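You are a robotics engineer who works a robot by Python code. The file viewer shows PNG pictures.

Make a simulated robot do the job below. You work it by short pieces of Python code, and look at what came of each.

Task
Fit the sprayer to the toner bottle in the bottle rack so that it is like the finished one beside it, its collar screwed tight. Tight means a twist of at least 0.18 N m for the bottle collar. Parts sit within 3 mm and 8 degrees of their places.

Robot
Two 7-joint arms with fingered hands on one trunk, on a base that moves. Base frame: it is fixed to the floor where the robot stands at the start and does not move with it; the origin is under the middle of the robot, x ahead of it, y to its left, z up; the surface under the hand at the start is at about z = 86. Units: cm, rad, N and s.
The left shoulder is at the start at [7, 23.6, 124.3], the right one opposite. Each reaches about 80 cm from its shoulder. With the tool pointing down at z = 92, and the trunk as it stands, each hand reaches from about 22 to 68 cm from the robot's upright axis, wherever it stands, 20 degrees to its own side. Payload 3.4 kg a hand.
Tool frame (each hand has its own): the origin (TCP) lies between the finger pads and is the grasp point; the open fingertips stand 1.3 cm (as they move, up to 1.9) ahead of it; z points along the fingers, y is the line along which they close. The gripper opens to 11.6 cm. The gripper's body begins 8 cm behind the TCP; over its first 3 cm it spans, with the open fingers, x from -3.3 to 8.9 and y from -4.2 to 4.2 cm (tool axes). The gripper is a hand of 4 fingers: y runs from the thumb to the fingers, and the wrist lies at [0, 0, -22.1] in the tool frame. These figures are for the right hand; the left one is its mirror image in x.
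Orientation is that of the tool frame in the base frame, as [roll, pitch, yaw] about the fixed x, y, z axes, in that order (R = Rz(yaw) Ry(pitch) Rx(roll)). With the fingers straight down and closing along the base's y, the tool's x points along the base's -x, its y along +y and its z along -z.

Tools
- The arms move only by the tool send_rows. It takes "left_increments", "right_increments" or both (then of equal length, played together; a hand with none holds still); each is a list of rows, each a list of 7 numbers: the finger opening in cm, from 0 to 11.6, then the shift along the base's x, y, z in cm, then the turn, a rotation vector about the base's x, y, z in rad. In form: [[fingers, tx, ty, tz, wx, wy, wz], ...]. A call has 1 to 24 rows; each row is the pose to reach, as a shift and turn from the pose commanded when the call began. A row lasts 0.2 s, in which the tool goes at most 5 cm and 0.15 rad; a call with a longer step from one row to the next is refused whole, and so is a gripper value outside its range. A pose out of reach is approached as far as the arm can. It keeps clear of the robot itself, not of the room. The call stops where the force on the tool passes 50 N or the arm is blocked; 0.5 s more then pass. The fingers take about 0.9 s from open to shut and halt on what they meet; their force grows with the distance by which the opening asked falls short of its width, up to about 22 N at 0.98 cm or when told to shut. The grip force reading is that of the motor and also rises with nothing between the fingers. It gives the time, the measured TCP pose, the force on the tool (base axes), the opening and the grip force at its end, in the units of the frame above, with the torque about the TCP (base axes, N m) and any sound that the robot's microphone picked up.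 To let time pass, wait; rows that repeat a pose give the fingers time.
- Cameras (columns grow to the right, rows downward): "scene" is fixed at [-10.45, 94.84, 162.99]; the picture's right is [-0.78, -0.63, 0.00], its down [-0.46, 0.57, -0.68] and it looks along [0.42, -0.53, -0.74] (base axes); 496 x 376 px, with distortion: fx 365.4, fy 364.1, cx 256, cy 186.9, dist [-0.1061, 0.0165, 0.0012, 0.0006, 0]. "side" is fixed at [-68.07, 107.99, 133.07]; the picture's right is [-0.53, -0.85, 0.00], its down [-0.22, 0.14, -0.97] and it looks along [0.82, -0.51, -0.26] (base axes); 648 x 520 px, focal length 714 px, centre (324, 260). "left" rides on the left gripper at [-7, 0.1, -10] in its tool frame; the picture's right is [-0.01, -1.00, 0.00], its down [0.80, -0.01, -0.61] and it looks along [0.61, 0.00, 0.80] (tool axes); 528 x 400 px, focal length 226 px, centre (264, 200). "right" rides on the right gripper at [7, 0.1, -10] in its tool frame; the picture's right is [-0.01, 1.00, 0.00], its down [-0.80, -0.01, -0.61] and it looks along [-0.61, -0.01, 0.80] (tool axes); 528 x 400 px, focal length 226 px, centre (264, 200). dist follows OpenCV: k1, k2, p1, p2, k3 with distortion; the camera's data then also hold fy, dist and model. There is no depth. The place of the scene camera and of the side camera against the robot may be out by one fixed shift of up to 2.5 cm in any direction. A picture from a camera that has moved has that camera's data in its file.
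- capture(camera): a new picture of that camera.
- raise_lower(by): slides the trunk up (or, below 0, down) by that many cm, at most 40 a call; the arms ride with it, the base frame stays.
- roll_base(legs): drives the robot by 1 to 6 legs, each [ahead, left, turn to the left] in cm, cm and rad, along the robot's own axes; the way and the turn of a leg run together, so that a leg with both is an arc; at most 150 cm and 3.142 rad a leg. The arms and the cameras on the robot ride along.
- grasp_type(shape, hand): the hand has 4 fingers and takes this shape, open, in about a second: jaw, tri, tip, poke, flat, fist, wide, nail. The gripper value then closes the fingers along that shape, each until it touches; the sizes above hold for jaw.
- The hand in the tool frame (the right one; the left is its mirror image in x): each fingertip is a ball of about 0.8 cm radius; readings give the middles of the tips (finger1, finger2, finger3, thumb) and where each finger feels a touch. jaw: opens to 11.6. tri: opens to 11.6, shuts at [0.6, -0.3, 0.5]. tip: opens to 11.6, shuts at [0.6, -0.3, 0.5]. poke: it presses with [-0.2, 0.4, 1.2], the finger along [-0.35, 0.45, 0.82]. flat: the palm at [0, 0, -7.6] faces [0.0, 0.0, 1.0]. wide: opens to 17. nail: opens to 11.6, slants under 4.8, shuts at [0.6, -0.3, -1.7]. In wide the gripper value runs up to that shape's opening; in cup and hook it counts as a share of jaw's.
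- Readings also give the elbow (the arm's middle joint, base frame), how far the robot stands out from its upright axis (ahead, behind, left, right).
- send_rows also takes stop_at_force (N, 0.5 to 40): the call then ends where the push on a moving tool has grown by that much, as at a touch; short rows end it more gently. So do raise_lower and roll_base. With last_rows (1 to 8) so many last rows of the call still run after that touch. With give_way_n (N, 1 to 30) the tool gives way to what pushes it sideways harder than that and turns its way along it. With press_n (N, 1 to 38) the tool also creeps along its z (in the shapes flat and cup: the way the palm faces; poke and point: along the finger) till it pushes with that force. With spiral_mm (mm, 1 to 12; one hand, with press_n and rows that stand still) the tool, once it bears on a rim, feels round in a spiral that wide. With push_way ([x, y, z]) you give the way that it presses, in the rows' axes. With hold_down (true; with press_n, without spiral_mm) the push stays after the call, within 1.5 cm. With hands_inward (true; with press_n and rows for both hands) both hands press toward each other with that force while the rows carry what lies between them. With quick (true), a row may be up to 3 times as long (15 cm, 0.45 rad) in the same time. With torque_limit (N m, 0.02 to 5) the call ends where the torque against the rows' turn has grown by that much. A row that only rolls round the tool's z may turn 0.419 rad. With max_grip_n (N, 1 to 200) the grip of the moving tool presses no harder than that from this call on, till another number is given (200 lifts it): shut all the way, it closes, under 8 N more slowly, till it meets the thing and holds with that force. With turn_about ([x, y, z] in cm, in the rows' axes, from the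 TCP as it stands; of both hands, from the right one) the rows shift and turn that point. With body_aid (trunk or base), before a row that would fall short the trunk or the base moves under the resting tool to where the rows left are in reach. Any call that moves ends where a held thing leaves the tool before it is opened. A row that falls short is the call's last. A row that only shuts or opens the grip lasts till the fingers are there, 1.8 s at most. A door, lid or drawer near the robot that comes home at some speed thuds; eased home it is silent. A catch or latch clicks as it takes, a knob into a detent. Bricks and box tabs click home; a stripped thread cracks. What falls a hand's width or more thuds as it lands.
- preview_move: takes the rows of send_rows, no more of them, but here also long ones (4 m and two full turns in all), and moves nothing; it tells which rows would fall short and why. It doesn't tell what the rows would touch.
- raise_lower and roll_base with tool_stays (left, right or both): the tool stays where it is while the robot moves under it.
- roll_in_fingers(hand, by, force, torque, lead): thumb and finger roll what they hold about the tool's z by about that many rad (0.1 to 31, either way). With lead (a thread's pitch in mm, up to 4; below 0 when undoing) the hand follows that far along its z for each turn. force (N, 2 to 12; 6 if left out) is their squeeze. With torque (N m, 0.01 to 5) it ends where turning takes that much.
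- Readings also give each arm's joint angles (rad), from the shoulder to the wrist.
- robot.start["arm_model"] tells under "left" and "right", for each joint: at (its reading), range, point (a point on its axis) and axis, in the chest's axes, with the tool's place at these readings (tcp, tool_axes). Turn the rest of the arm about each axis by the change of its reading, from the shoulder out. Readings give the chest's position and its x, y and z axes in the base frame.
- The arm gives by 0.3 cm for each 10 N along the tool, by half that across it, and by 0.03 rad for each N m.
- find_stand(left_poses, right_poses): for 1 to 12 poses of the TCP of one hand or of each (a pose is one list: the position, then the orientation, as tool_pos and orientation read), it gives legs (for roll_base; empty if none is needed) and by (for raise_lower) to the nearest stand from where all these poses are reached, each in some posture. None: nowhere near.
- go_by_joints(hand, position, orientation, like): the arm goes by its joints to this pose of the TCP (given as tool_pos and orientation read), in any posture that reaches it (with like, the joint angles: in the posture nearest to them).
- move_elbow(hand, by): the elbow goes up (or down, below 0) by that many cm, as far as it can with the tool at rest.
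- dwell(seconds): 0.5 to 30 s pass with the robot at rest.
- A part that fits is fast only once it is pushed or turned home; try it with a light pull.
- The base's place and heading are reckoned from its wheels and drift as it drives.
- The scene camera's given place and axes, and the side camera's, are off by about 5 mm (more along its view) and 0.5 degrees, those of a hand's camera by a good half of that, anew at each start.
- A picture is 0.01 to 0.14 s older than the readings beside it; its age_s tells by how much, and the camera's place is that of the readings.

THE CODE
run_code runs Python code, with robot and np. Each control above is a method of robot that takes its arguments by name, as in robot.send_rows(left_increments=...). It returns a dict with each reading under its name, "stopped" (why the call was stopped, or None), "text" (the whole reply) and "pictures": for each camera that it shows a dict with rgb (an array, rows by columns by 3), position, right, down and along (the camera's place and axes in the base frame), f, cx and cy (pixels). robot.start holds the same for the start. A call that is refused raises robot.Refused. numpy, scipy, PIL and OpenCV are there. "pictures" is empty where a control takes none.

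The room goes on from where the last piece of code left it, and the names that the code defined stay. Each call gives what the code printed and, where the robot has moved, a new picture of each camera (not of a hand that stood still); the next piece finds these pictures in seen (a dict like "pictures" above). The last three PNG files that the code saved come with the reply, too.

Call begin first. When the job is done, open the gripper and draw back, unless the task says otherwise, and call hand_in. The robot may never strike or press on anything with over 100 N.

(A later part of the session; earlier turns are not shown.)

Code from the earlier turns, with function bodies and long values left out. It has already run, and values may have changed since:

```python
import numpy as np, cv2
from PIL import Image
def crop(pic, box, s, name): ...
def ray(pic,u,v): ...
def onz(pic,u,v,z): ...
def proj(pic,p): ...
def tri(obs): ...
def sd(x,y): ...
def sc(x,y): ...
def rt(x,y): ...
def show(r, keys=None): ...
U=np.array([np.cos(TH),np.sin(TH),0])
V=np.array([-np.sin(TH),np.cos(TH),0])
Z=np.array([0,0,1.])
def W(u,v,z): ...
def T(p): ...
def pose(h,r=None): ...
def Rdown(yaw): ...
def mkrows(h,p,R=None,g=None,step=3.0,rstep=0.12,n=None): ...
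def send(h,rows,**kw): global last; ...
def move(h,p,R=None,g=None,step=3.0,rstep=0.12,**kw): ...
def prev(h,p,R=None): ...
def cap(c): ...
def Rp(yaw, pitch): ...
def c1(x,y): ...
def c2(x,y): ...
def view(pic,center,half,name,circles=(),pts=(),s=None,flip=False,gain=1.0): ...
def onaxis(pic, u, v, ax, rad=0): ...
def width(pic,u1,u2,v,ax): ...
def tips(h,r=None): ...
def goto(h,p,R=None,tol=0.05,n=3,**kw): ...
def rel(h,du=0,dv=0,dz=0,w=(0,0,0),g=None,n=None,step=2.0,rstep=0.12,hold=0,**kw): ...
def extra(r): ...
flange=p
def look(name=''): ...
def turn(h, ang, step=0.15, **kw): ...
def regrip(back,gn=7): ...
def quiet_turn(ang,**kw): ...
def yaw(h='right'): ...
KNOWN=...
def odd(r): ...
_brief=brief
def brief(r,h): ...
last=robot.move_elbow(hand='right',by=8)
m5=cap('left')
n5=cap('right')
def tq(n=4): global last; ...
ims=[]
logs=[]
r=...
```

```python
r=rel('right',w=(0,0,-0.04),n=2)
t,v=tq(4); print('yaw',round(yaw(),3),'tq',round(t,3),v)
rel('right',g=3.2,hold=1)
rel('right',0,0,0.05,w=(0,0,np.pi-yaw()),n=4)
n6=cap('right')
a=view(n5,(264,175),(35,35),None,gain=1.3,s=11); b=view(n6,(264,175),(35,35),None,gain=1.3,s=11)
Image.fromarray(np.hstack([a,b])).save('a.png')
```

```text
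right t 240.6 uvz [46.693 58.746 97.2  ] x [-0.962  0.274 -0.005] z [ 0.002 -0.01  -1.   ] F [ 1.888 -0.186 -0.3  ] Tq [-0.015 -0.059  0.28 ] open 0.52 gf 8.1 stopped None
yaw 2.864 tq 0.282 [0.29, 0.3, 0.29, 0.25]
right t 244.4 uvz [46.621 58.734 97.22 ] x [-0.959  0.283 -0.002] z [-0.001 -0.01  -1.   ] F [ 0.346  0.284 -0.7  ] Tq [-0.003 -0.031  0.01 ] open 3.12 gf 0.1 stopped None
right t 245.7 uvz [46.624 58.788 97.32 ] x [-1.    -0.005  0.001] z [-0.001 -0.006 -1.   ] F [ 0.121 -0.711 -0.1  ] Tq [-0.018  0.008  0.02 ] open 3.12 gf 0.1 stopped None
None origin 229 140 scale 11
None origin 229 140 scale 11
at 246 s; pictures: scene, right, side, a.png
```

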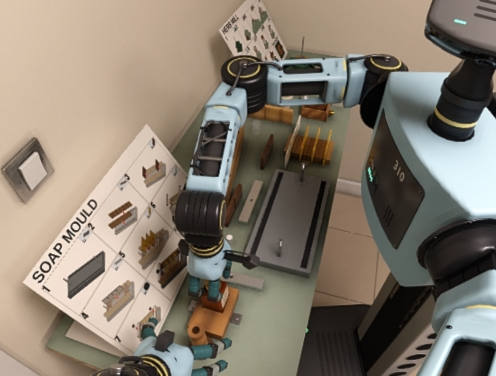

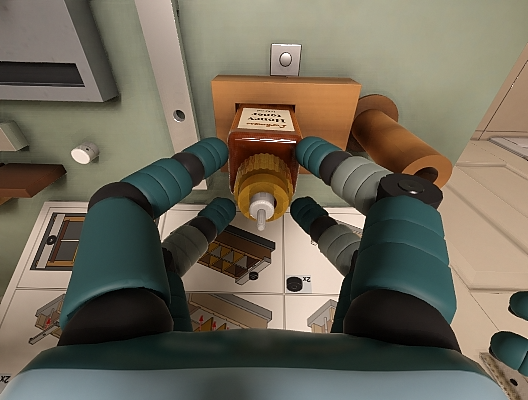

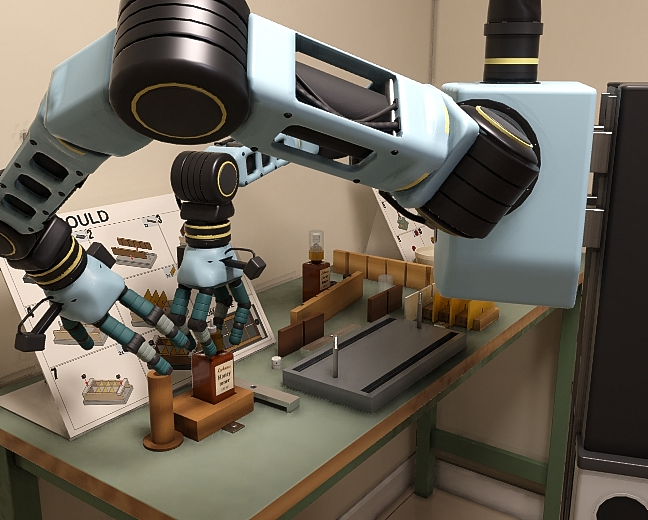

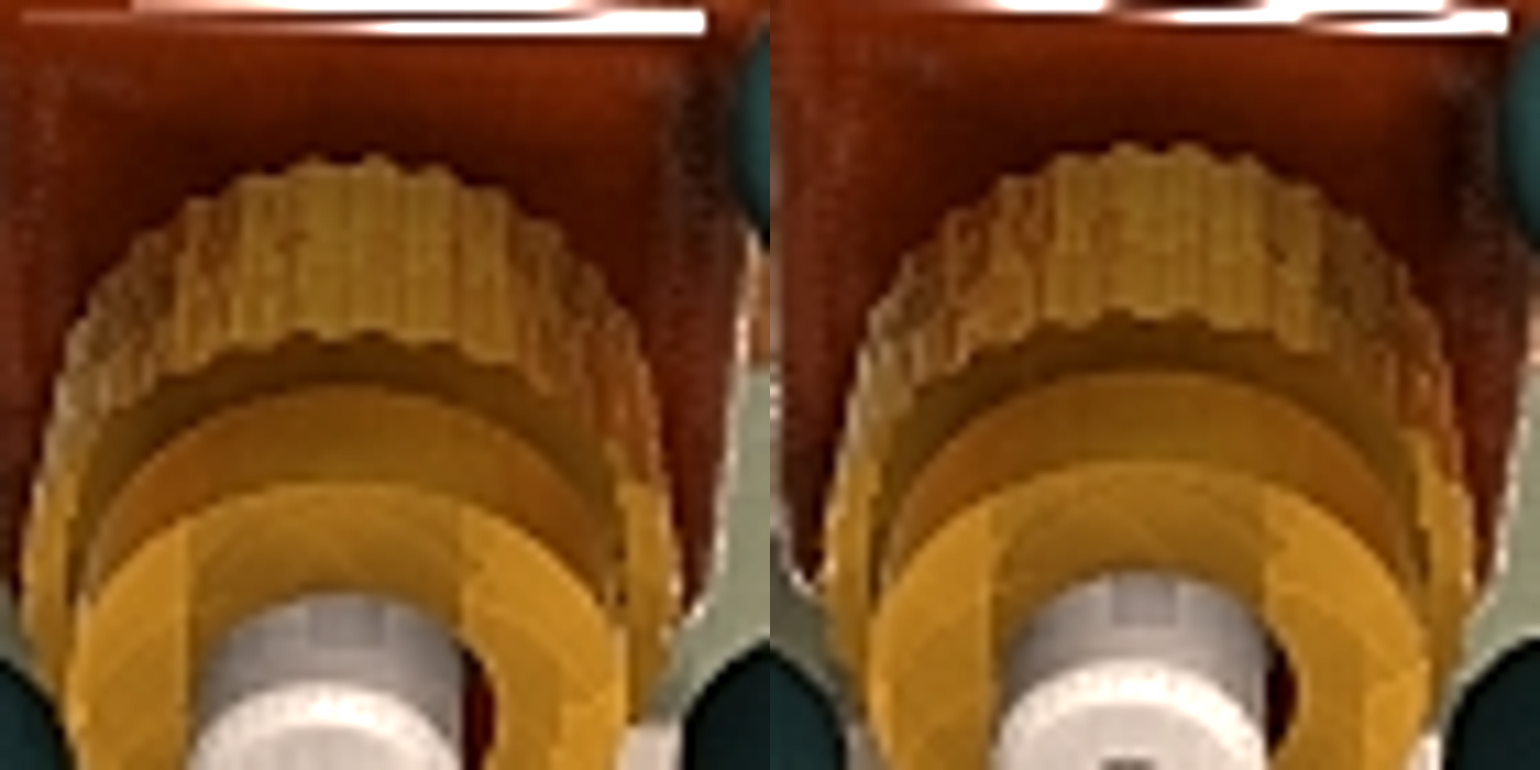

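```python
rel('right',g=4.0)
rel('right',0,0,7,step=1.0)
n7=cap('right')
view(n7,flange,50,'b.png',gain=1.1)
move('right',W(48.5,44,104),Rdown(np.radians(180)))
move('right',W(48.5,44,99),Rdown(np.radians(115)))
h3=cap('right')
Image.fromarray(h3['rgb']).resize((1056,800),Image.BICUBIC).save('a.png')
view(h3,W(49.5,41,87.5),30,'c.png',pts=[W(49.5,41,87.5)]);
```

```text
right t 246.3 uvz [46.605 58.796 97.32 ] x [-1.    -0.005  0.003] z [-0.003 -0.006 -1.   ] F [ 0.497 -0.113  0.2  ] Tq [0.004 0.009 0.01 ] open 3.85 gf 0.0 stopped None
right t 248.2 uvz [ 46.625  58.864 104.01 ] x [-1.    -0.005  0.003] z [-0.003 -0.006 -1.   ] F [-0.214 -0.233  0.4  ] Tq [-0.021 -0.023 -0.02 ] open 3.89 gf 0.1 stopped None
b.png origin 213 93 scale 10
right t 249.8 uvz [ 48.613  43.772 104.02 ] x [-1.    -0.003 -0.003] z [ 0.003  0.005 -1.   ] F [ 0.845  1.156 -0.2  ] Tq [-0.001  0.022  0.03 ] open 3.89 gf 0.0 stopped None
right t 252.3 uvz [48.461 43.971 99.25 ] x [-0.418  0.908 -0.002] z [-0.005 -0.005 -1.   ] F [ 0.68  -0.194 -0.4  ] Tq [-0.025 -0.032  0.01 ] open 3.89 gf 0.2 stopped None
c.png origin 233 121 scale 16
at 252 s; pictures: scene, right, side, b.png, a.png, c.png
```

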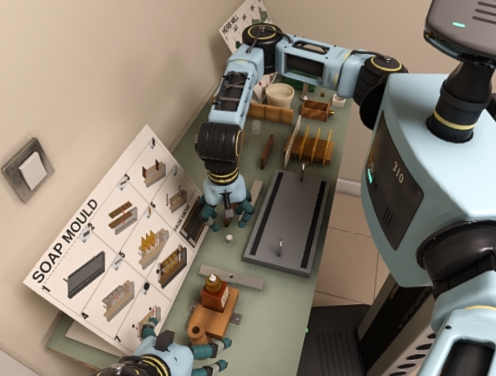

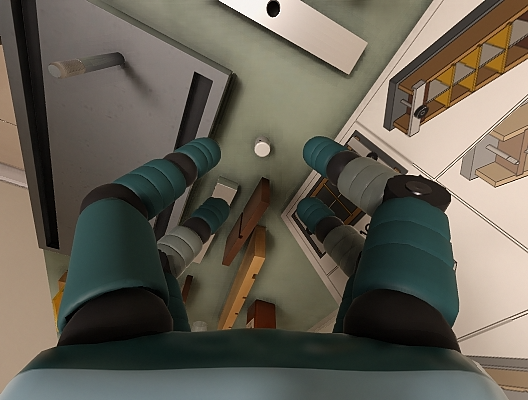

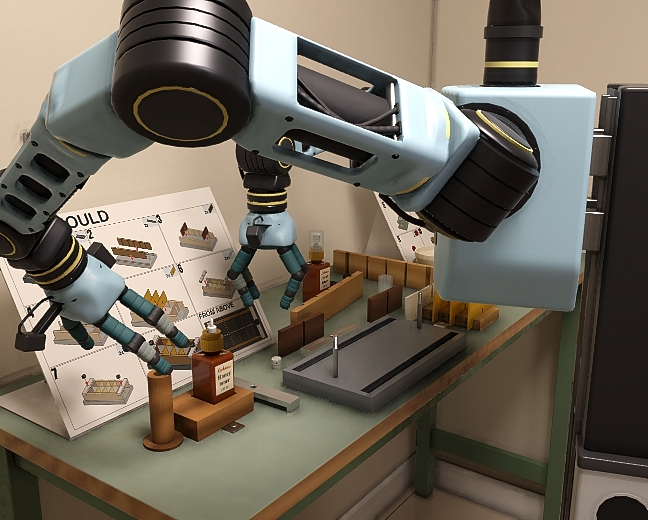

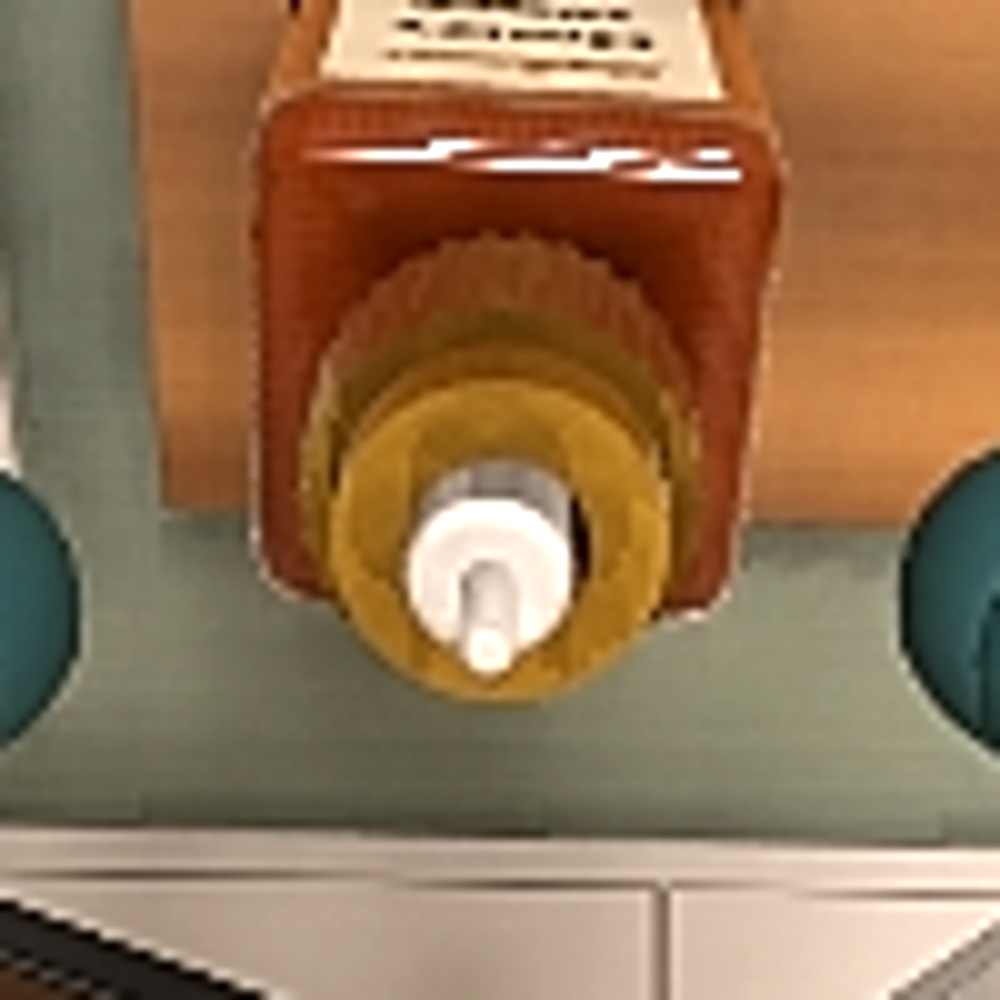

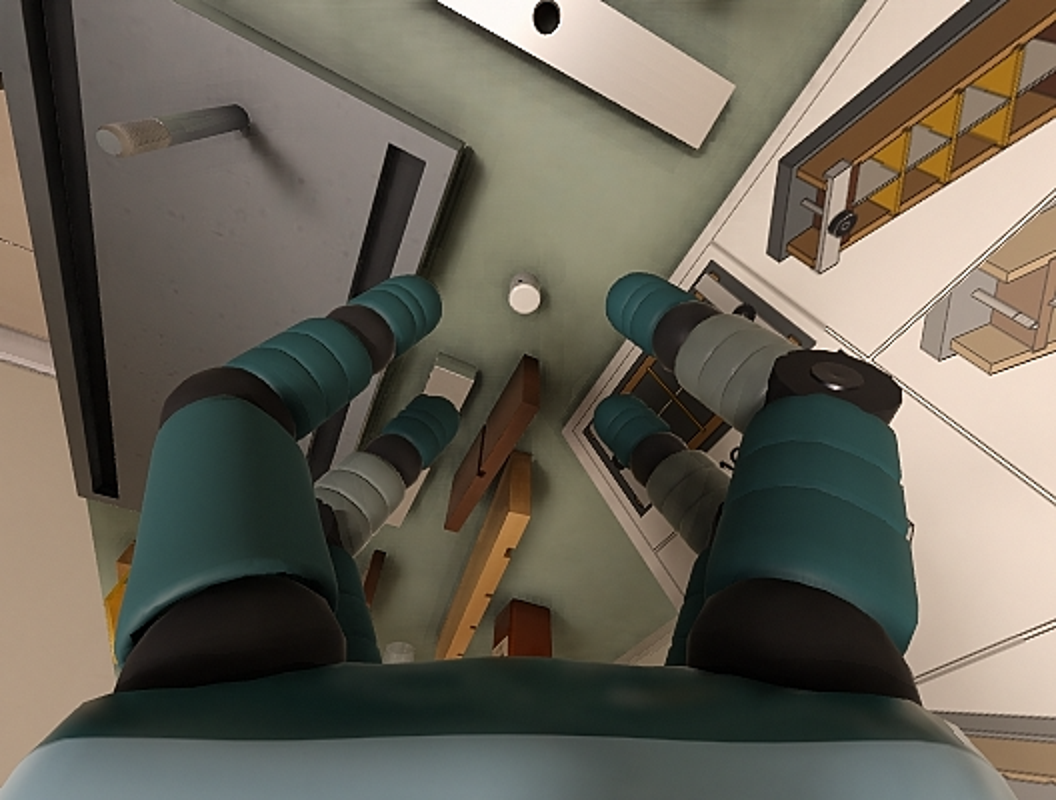

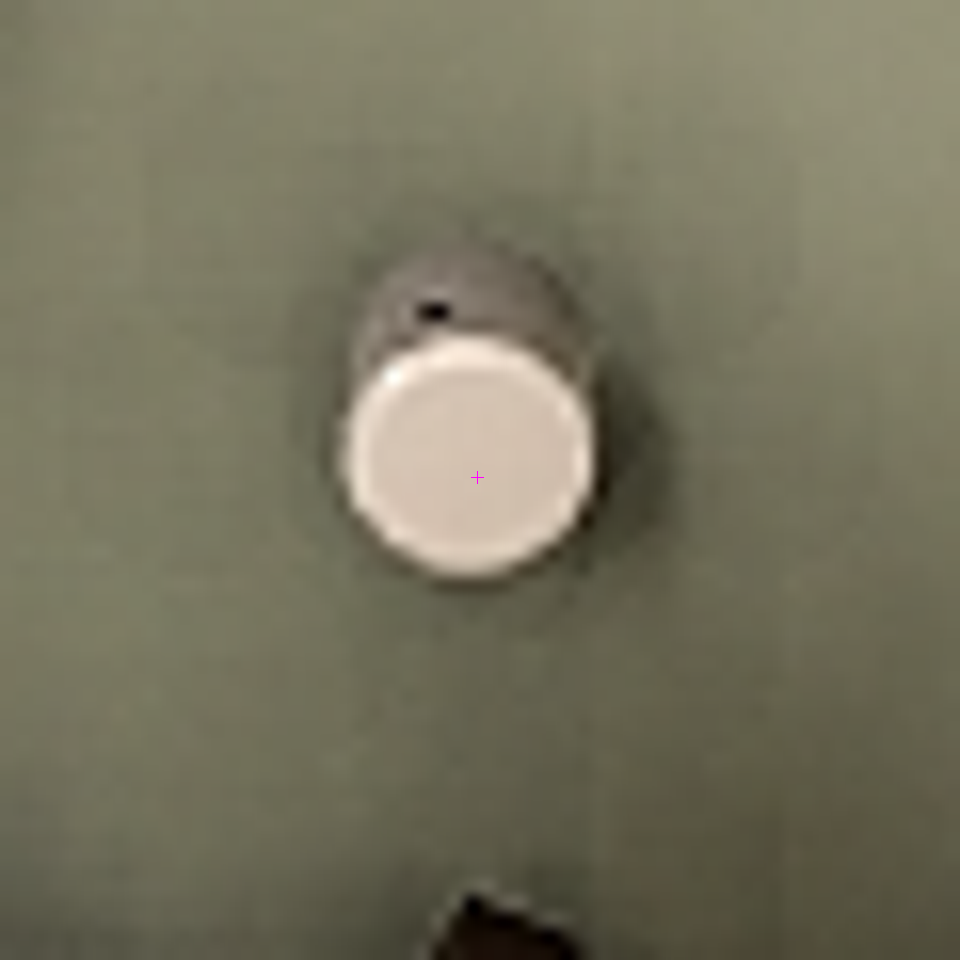

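```python
hp,e=tri([(h3,233+470/16,121+455/16),(n6,81,156.5),(n7,*proj(n7,W(49.5,41.1,87.5)))][:2]); print('head',T(hp),e)
print('head on z',T(onz(h3,233+470/16,121+455/16,87.5)))
for n,(x,y,z) in dict(traycorner=(465,147,88.3),traycornerb=(472,150,85.9),trayedge=(375,420,85.9),sheet0=(562,430,85.9),sheet1=(868,0,85.9),brownb=(527,355,85.9),brownt=(530,405,90.3),bar1=(440,353,85.9),bar2=(478,368,85.9),bar3=(698,150,87.3),bar4=(440,0,87.3)).items():
    print(n,T(onz(h3,x/2,y/2,z)))
a=onz(n7,213+322/10,93+75/10,94.2); b=onz(n7,213+724/10,93+101/10,94.2); d=T(b-a); print('label normal deg',np.degrees(np.arctan2(d[0],-d[1]))%360, T(a),T(b))
hp=onz(h3,233+470/16,121+455/16,87.5)
nz=onz(h3,233+434/16,121+311/16,87.05); d=T(nz-hp); print('nozzle',d,np.degrees(np.arctan2(d[1],d[0])))
```

```text
head [49.306 41.196 87.747] [0.05, 0.05]
head on z [49.39 41.12 87.5 ]
traycorner [44.334 46.525 88.3  ]
traycornerb [44.523 46.099 85.9  ]
trayedge [44.064 28.264 85.9  ]
sheet0 [55.906 32.694 85.9  ]
sheet1 [56.666 57.18  85.9  ]
brownb [51.276 37.171 85.9  ]
brownt [51.606 36.91  90.3  ]
bar1 [46.459 35.133 85.9  ]
bar2 [48.916 35.068 85.9  ]
bar3 [53.378 50.328 87.3  ]
bar4 [41.881 50.416 87.3  ]
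label normal deg 176.35751568752542 [44.403 57.139 94.2  ] [44.615 60.469 94.2  ]
nozzle [-0.534  0.618 -0.45 ] 130.8004506745128
at 252 s; pictures: none, as the robot has not moved
```

```python
hp=W(49.38,41.14,87.5)
ya=np.radians(92); xd=np.cos(ya)*U+np.sin(ya)*V
tgt=hp+1.9*xd
rel('right',g=2.8)
move('right',tgt+Z*(93-87.5),Rdown(ya),step=1.5)
move('right',tgt+Z*(89.6-87.5),Rdown(ya),step=0.7,stop_at_force=3)
h4=cap('right')
view(h4,(264,195),60,'a.png',pts=[hp,*tips('right')],gain=1.2)
Image.fromarray(h4['rgb']).resize((1056,800),Image.BICUBIC).save('b.png')
```

```text
right t 253.2 uvz [48.452 43.975 99.25 ] x [-0.42   0.908 -0.003] z [-0.005 -0.005 -1.   ] F [ 0.175  1.127 -0.1  ] Tq [-0.016 -0.037  0.03 ] open 2.72 gf 0.1 stopped None
right t 254.6 uvz [49.403 43.112 92.82 ] x [-0.034  0.999 -0.   ] z [-0.001 -0.    -1.   ] F [-0.152  0.396  0.2  ] Tq [0. 0. 0.] open 2.66 gf 0.2 stopped None
right t 256.4 uvz [49.239 42.966 89.62 ] x [-0.034  0.999  0.001] z [-0.001  0.001 -1.   ] F [-0.662 -1.238  0.2  ] Tq [-0.026 -0.01  -0.01 ] open 2.66 gf 0.0 stopped None
a.png origin 204 135 scale 8
at 256 s; pictures: scene, right, side, a.png, b.png
```

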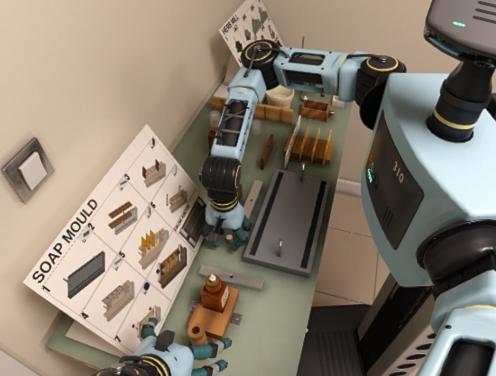

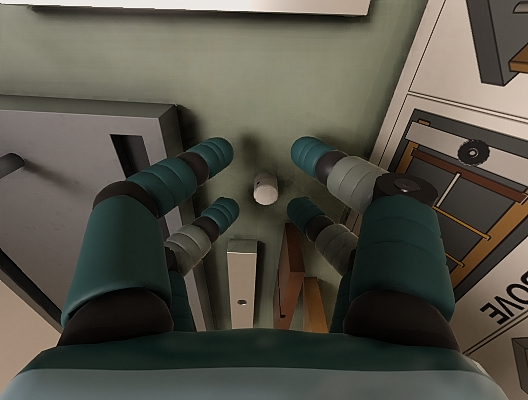

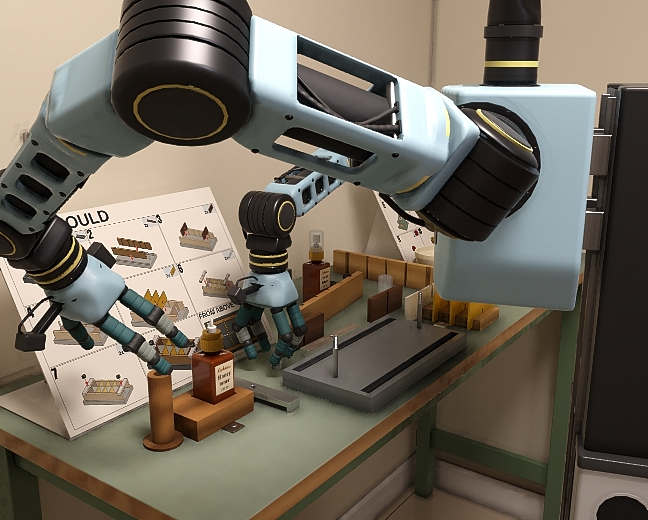

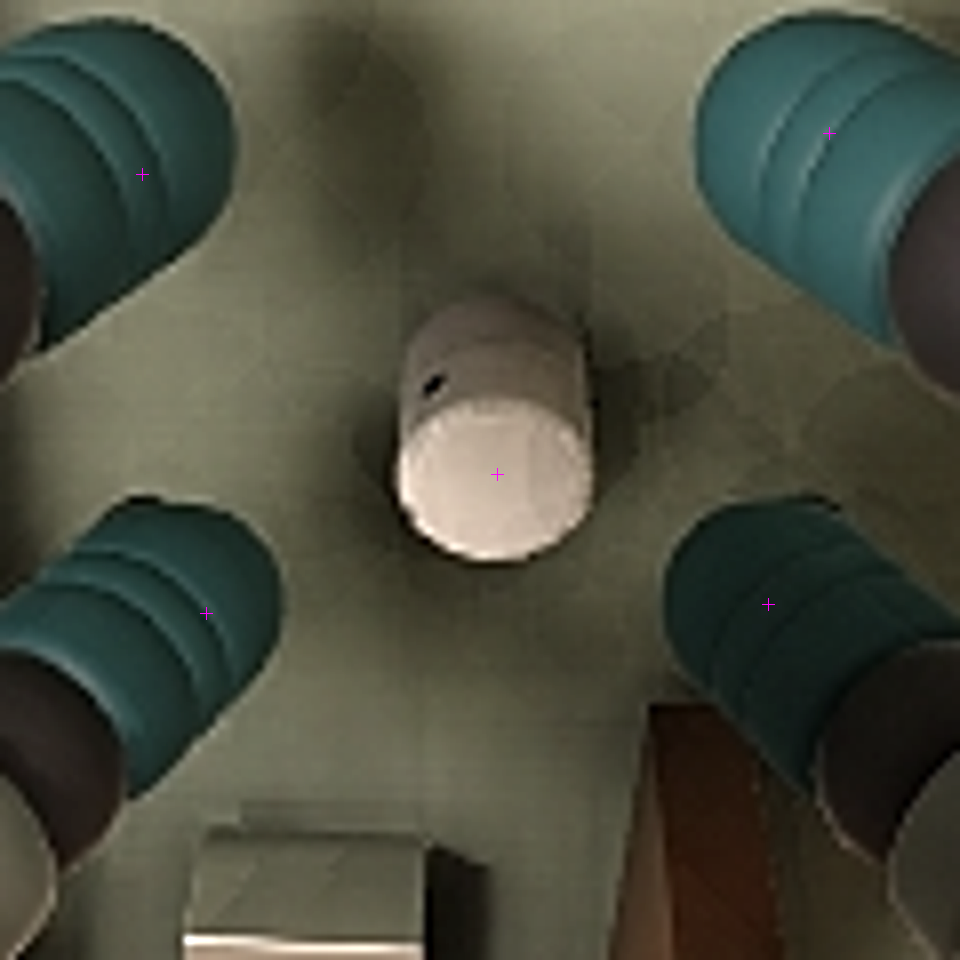

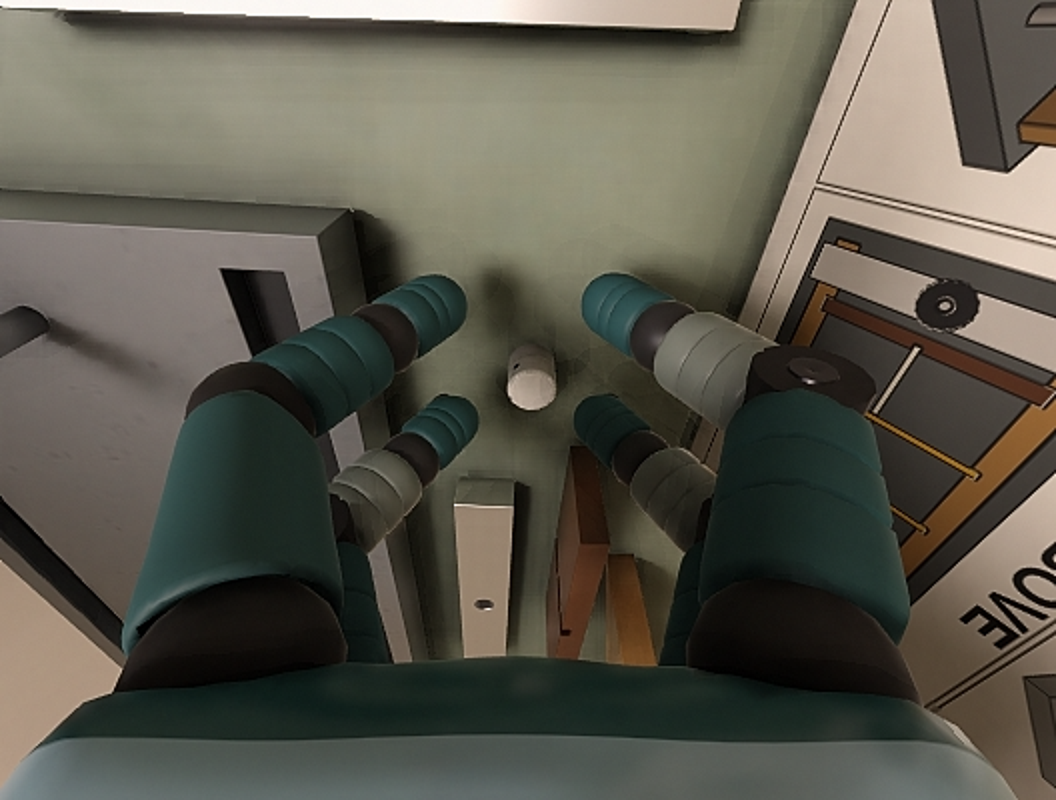

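```python
rel('right',0.17,0.05,-1.6,step=0.4,stop_at_force=2.5)
r=rel('right',0,0,-1.1,n=11,stop_at_force=2.2); extra(r)
h5=cap('right')
view(h5,(264,210),40,'a.png',pts=[hp,hp-Z*0.7,*tips('right')],gain=1.4);
```

```text
right t 257.9 uvz [49.259 43.034 88.04 ] x [-0.034  0.999  0.001] z [-0.001  0.001 -1.   ] F [-0.567  0.691 -0.3  ] Tq [-0.005  0.013  0.   ] open 2.66 gf 0.1 stopped None
right t 260.4 uvz [49.454 43.079 87.33 ] x [-0.034  0.999  0.001] z [-0.003  0.001 -1.   ] F [-0.253  0.66   1.2  ] Tq [-0.016  0.062 -0.04 ] open 2.7 gf 0.1 stopped stopped in row 10 (right hand): the force on the tool changed by as much as was asked; the commanded pose now lies on the row's line, as far along as the tool got
   left_fingertips: [[-1.96, 6.62, 0.5], [1.94, 6.65, 0.48], [1.86, -6.64, 0.5], [-1.93, -6.61, 0.5]]
   right_fingertips: [[1.98, 2.17, 0.51], [-1.89, 2.13, 0.5], [-1.92, -2.15, 0.47], [1.74, -2.19, 0.49]]
   right_touch: [-, -, [-1.88, -2.45, 1.4], -]
   right joints allow a turn about the tool's z of: [1.396, -4.538]
   stopped in row 10 (right hand): the force on the tool changed by as much as was asked; the commanded pose now lies on the row's line, as far along as the tool got
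a.png origin 224 170 scale 12
at 260 s; pictures: scene, right, side, a.png
```

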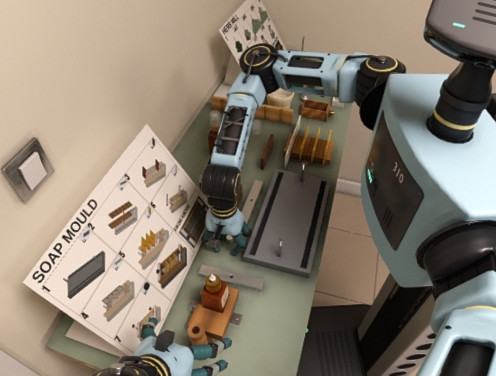

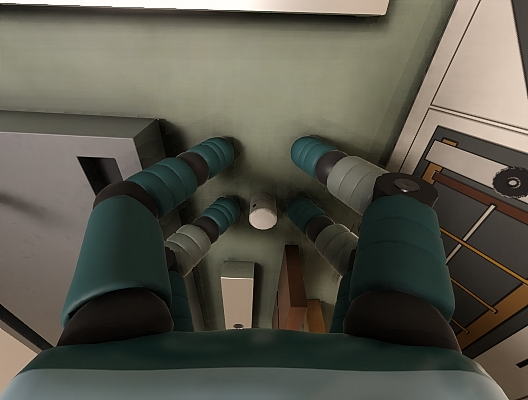

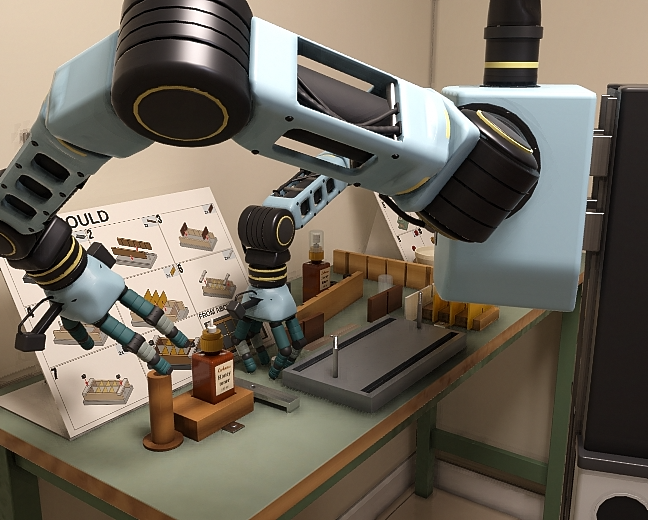

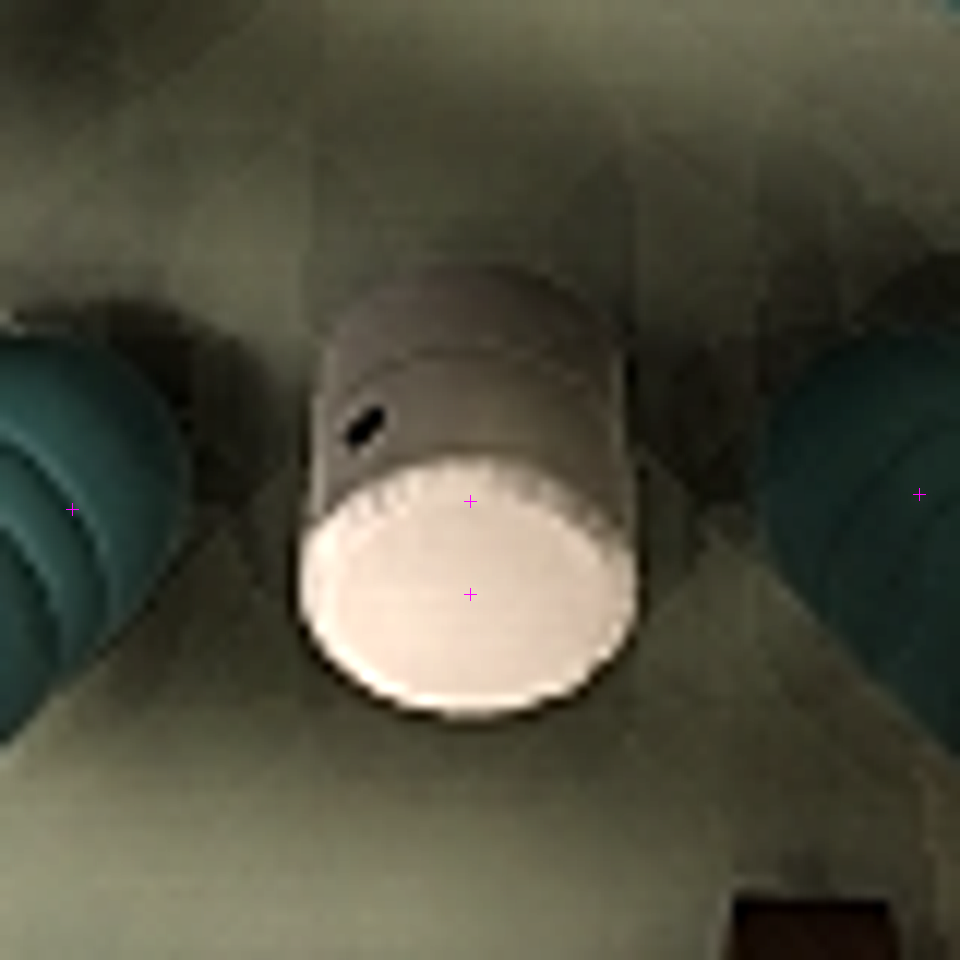

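```python
rel('right',-0.02,-0.06,0.08)
r=rel('right',g=0,hold=5,max_grip_n=7); extra(r)
h6=cap('right')
r=rel('right',0,0,2.0,step=0.5); extra(r)
h7=cap('right')
a=view(h6,(264,205),35,None,gain=1.4,s=11); b=view(h7,(264,205),35,None,gain=1.4,s=11)
Image.fromarray(np.hstack([a,b])).save('a.png')
```

```text
right t 261.0 uvz [49.332 43.002 87.36 ] x [-0.034  0.999  0.001] z [-0.001  0.001 -1.   ] F [ 0.437  0.243 -1.   ] Tq [ 0.005 -0.013  0.   ] open 2.69 gf 0.0 stopped None
right t 263.1 uvz [49.327 43.015 87.37 ] x [-0.034  0.999  0.001] z [-0.001  0.001 -1.   ] F [-0.07   0.579 -0.2  ] Tq [ 0.014 -0.017 -0.05 ] open 0.19 gf 6.4 stopped None
   left_mean force: [-0.07, 0.07, 0.1]
   left_fingertips: [[-1.96, 6.62, 0.5], [1.94, 6.65, 0.48], [1.86, -6.64, 0.5], [-1.93, -6.61, 0.5]]
   right_mean force: [0.05, -0.06, 0.19]
   right_fingertips: [[1.91, 0.64, 0.37], [-1.9, 1.47, 0.46], [-1.9, -1.21, 0.37], [1.84, -0.46, 0.5]]
   right_touch: [-, [-1.9, 0.88, 0.33], [-1.79, -0.66, 0.33], -]
   right joints allow a turn about the tool's z of: [1.396, -4.538]
right t 264.3 uvz [49.353 43.124 89.37 ] x [-0.036  0.999  0.   ] z [ 0.002  0.    -1.   ] F [ 0.293 -0.569  0.1  ] Tq [ 0.005 -0.013  0.01 ] open 0.19 gf 7.0 stopped None
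   left_fingertips: [[-1.96, 6.62, 0.5], [1.94, 6.65, 0.48], [1.86, -6.64, 0.5], [-1.93, -6.61, 0.5]]
   right_fingertips: [[1.91, 0.64, 0.37], [-1.9, 1.47, 0.46], [-1.9, -1.21, 0.37], [1.84, -0.46, 0.5]]
   right_touch: [-, [-1.88, 0.81, 0.43], [-1.77, -0.73, 0.45], -]
   right joints allow a turn about the tool's z of: [1.396, -4.538]
None origin 229 170 scale 11
None origin 229 170 scale 11
at 264 s; pictures: scene, right, side, a.png
```

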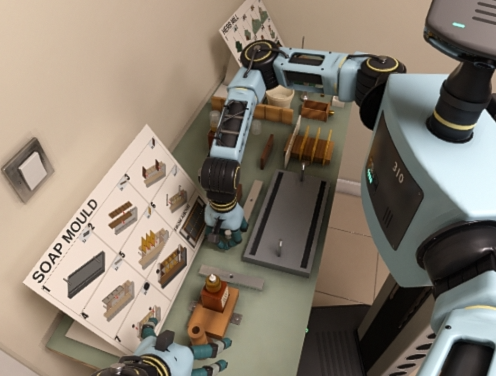

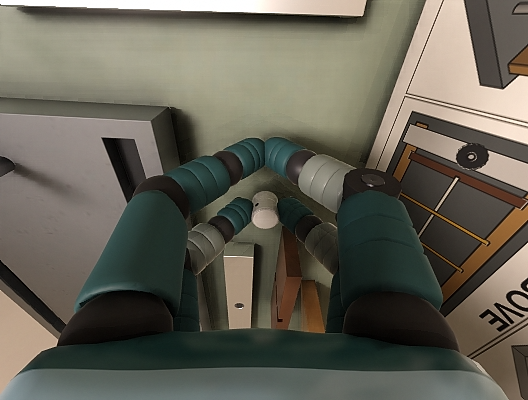

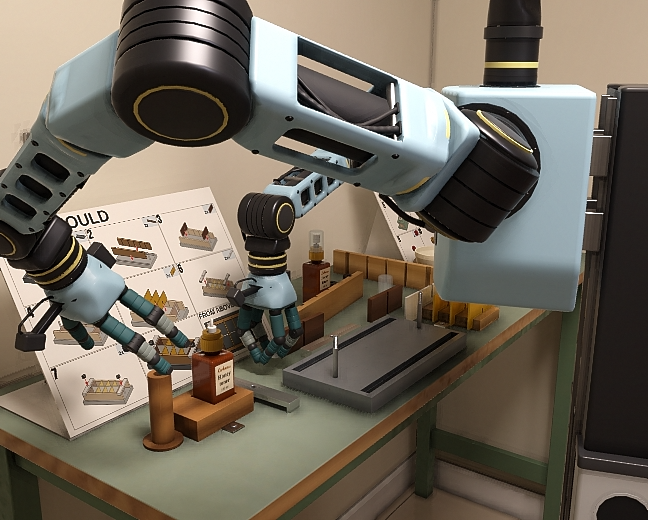

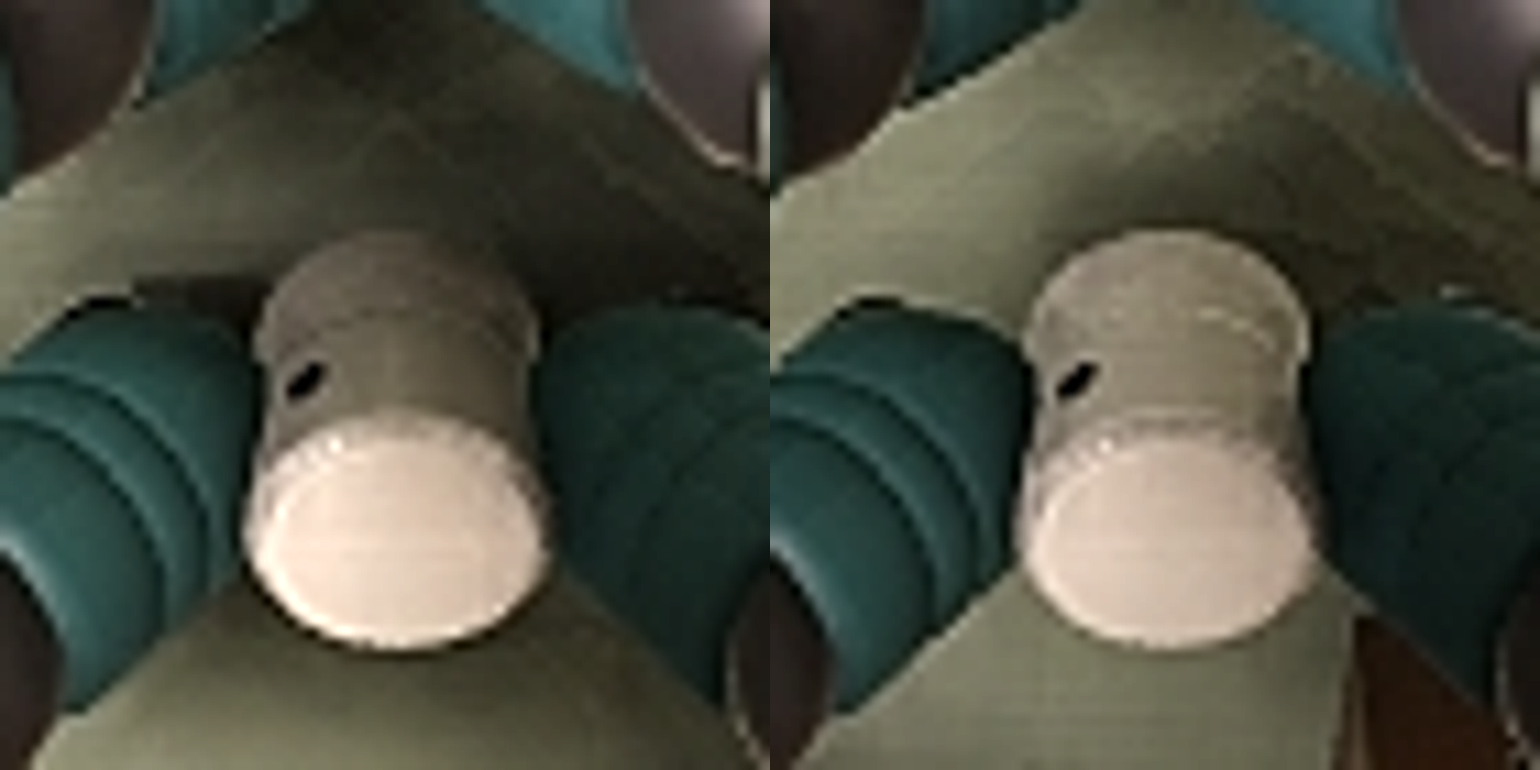

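```python
rel('right',0,0,15,step=1.5)
yb=np.radians(138); xd=np.cos(yb)*U+np.sin(yb)*V; yd=np.cross(-Z,xd)
st=onz(n7,213+488/10,93+655/10,100.35); print('stem',T(st))
rel('left',1.0,-2.0,-1.5,step=1.0,stop_at_force=5)
tgt=st+1.9*xd
move('right',np.r_[tgt[:2],104.3],Rdown(yb),step=1.5)
rel('right',0,0,-1.7,step=0.5,stop_at_force=2.5)
def look2(name='a.png',gl=1.2,gr=1.2):
    m=cap('left'); n=cap('right')
    a=view(m,st,25,None,gain=gl,s=15)
    b=view(n,(264,197),25,None,gain=gr,s=15)
    Image.fromarray(np.hstack([a,b])).save(name)
    return m,n
m8,n8=look2()
```

```text
right t 266.9 uvz [ 49.394  43.313 104.38 ] x [-0.036  0.999  0.   ] z [-0.001 -0.    -1.   ] F [-0.02   0.447  0.   ] Tq [-0.005  0.013  0.   ] open 0.19 gf 7.4 stopped None
stem [ 46.572  58.582 100.35 ]
left t 268.5 uvz [ 47.255  70.871 100.18 ] x [ 0.002 -0.792  0.61 ] z [ 0.003 -0.61  -0.792] F [0.132 0.051 0.6  ] Tq [-0.013 -0.005  0.02 ] open 11.55 gf 0.0 stopped None
right t 271.5 uvz [ 45.309  59.89  104.49 ] x [-0.743  0.67  -0.002] z [ 0.    -0.003 -1.   ] F [-0.293  0.569  0.   ] Tq [-0.007 -0.041 -0.01 ] open 0.19 gf 7.2 stopped None
right t 272.8 uvz [ 45.208  59.738 102.91 ] x [-0.741  0.672 -0.001] z [ 0.001 -0.    -1.   ] F [-0.509 -0.649 -0.2  ] Tq [-0.009  0.004 -0.03 ] open 0.19 gf 7.1 stopped None
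None origin 232 200 scale 15
None origin 239 172 scale 15
at 273 s; pictures: scene, right, left, side, a.png
```

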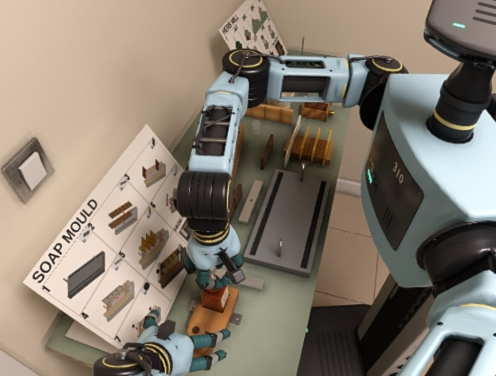

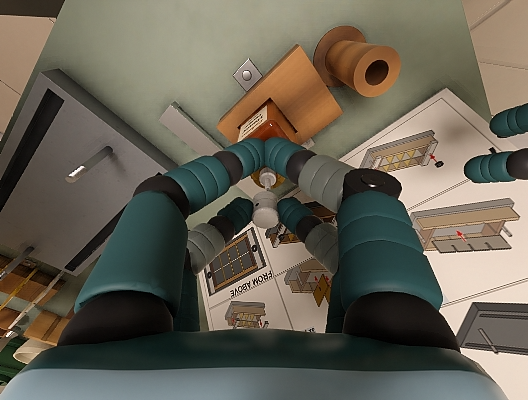

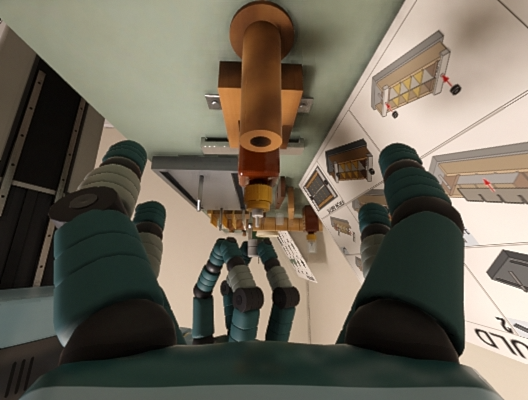

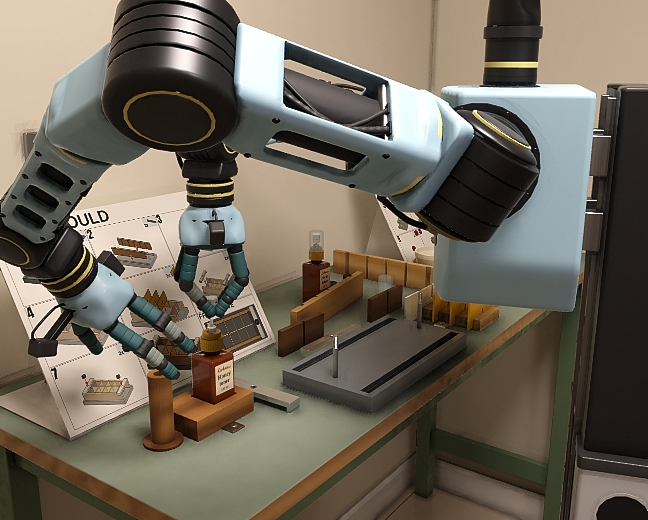

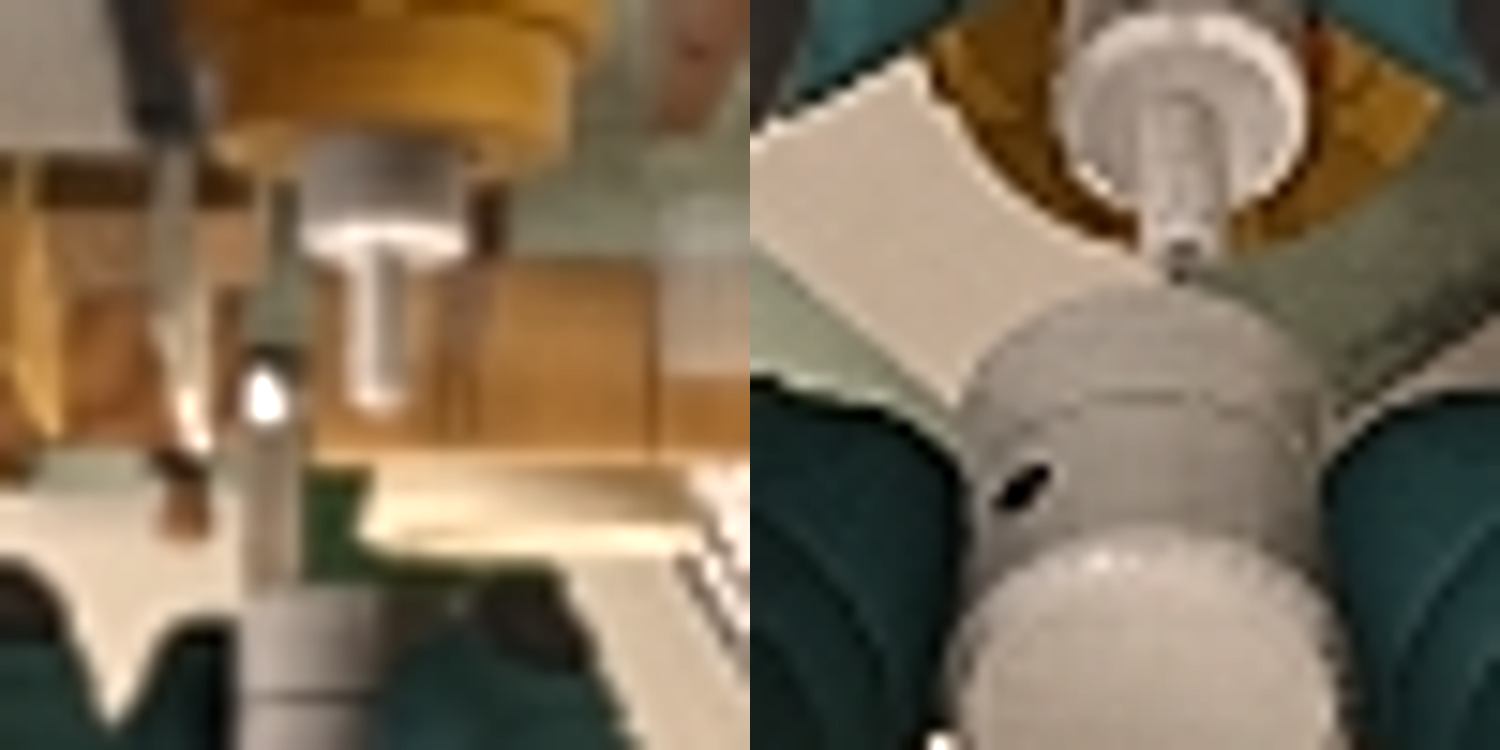

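```python
rel('right',0.2,0.06,-0.9,n=4,stop_at_force=2.5)
m8,n8=look2()
s8=cap('side'); view(s8,(212,322),25,'b.png');
```

```text
right t 274.1 uvz [ 45.21   59.693 101.81 ] x [-0.741  0.672 -0.001] z [ 0.001 -0.    -1.   ] F [-0.334  0.478 -0.3  ] Tq [-0.03  -0.019  0.   ] open 0.19 gf 7.2 stopped None
None origin 232 201 scale 15
None origin 239 172 scale 15
b.png origin 187 297 scale 20
at 274 s; pictures: scene, right, side, a.png, b.png
```

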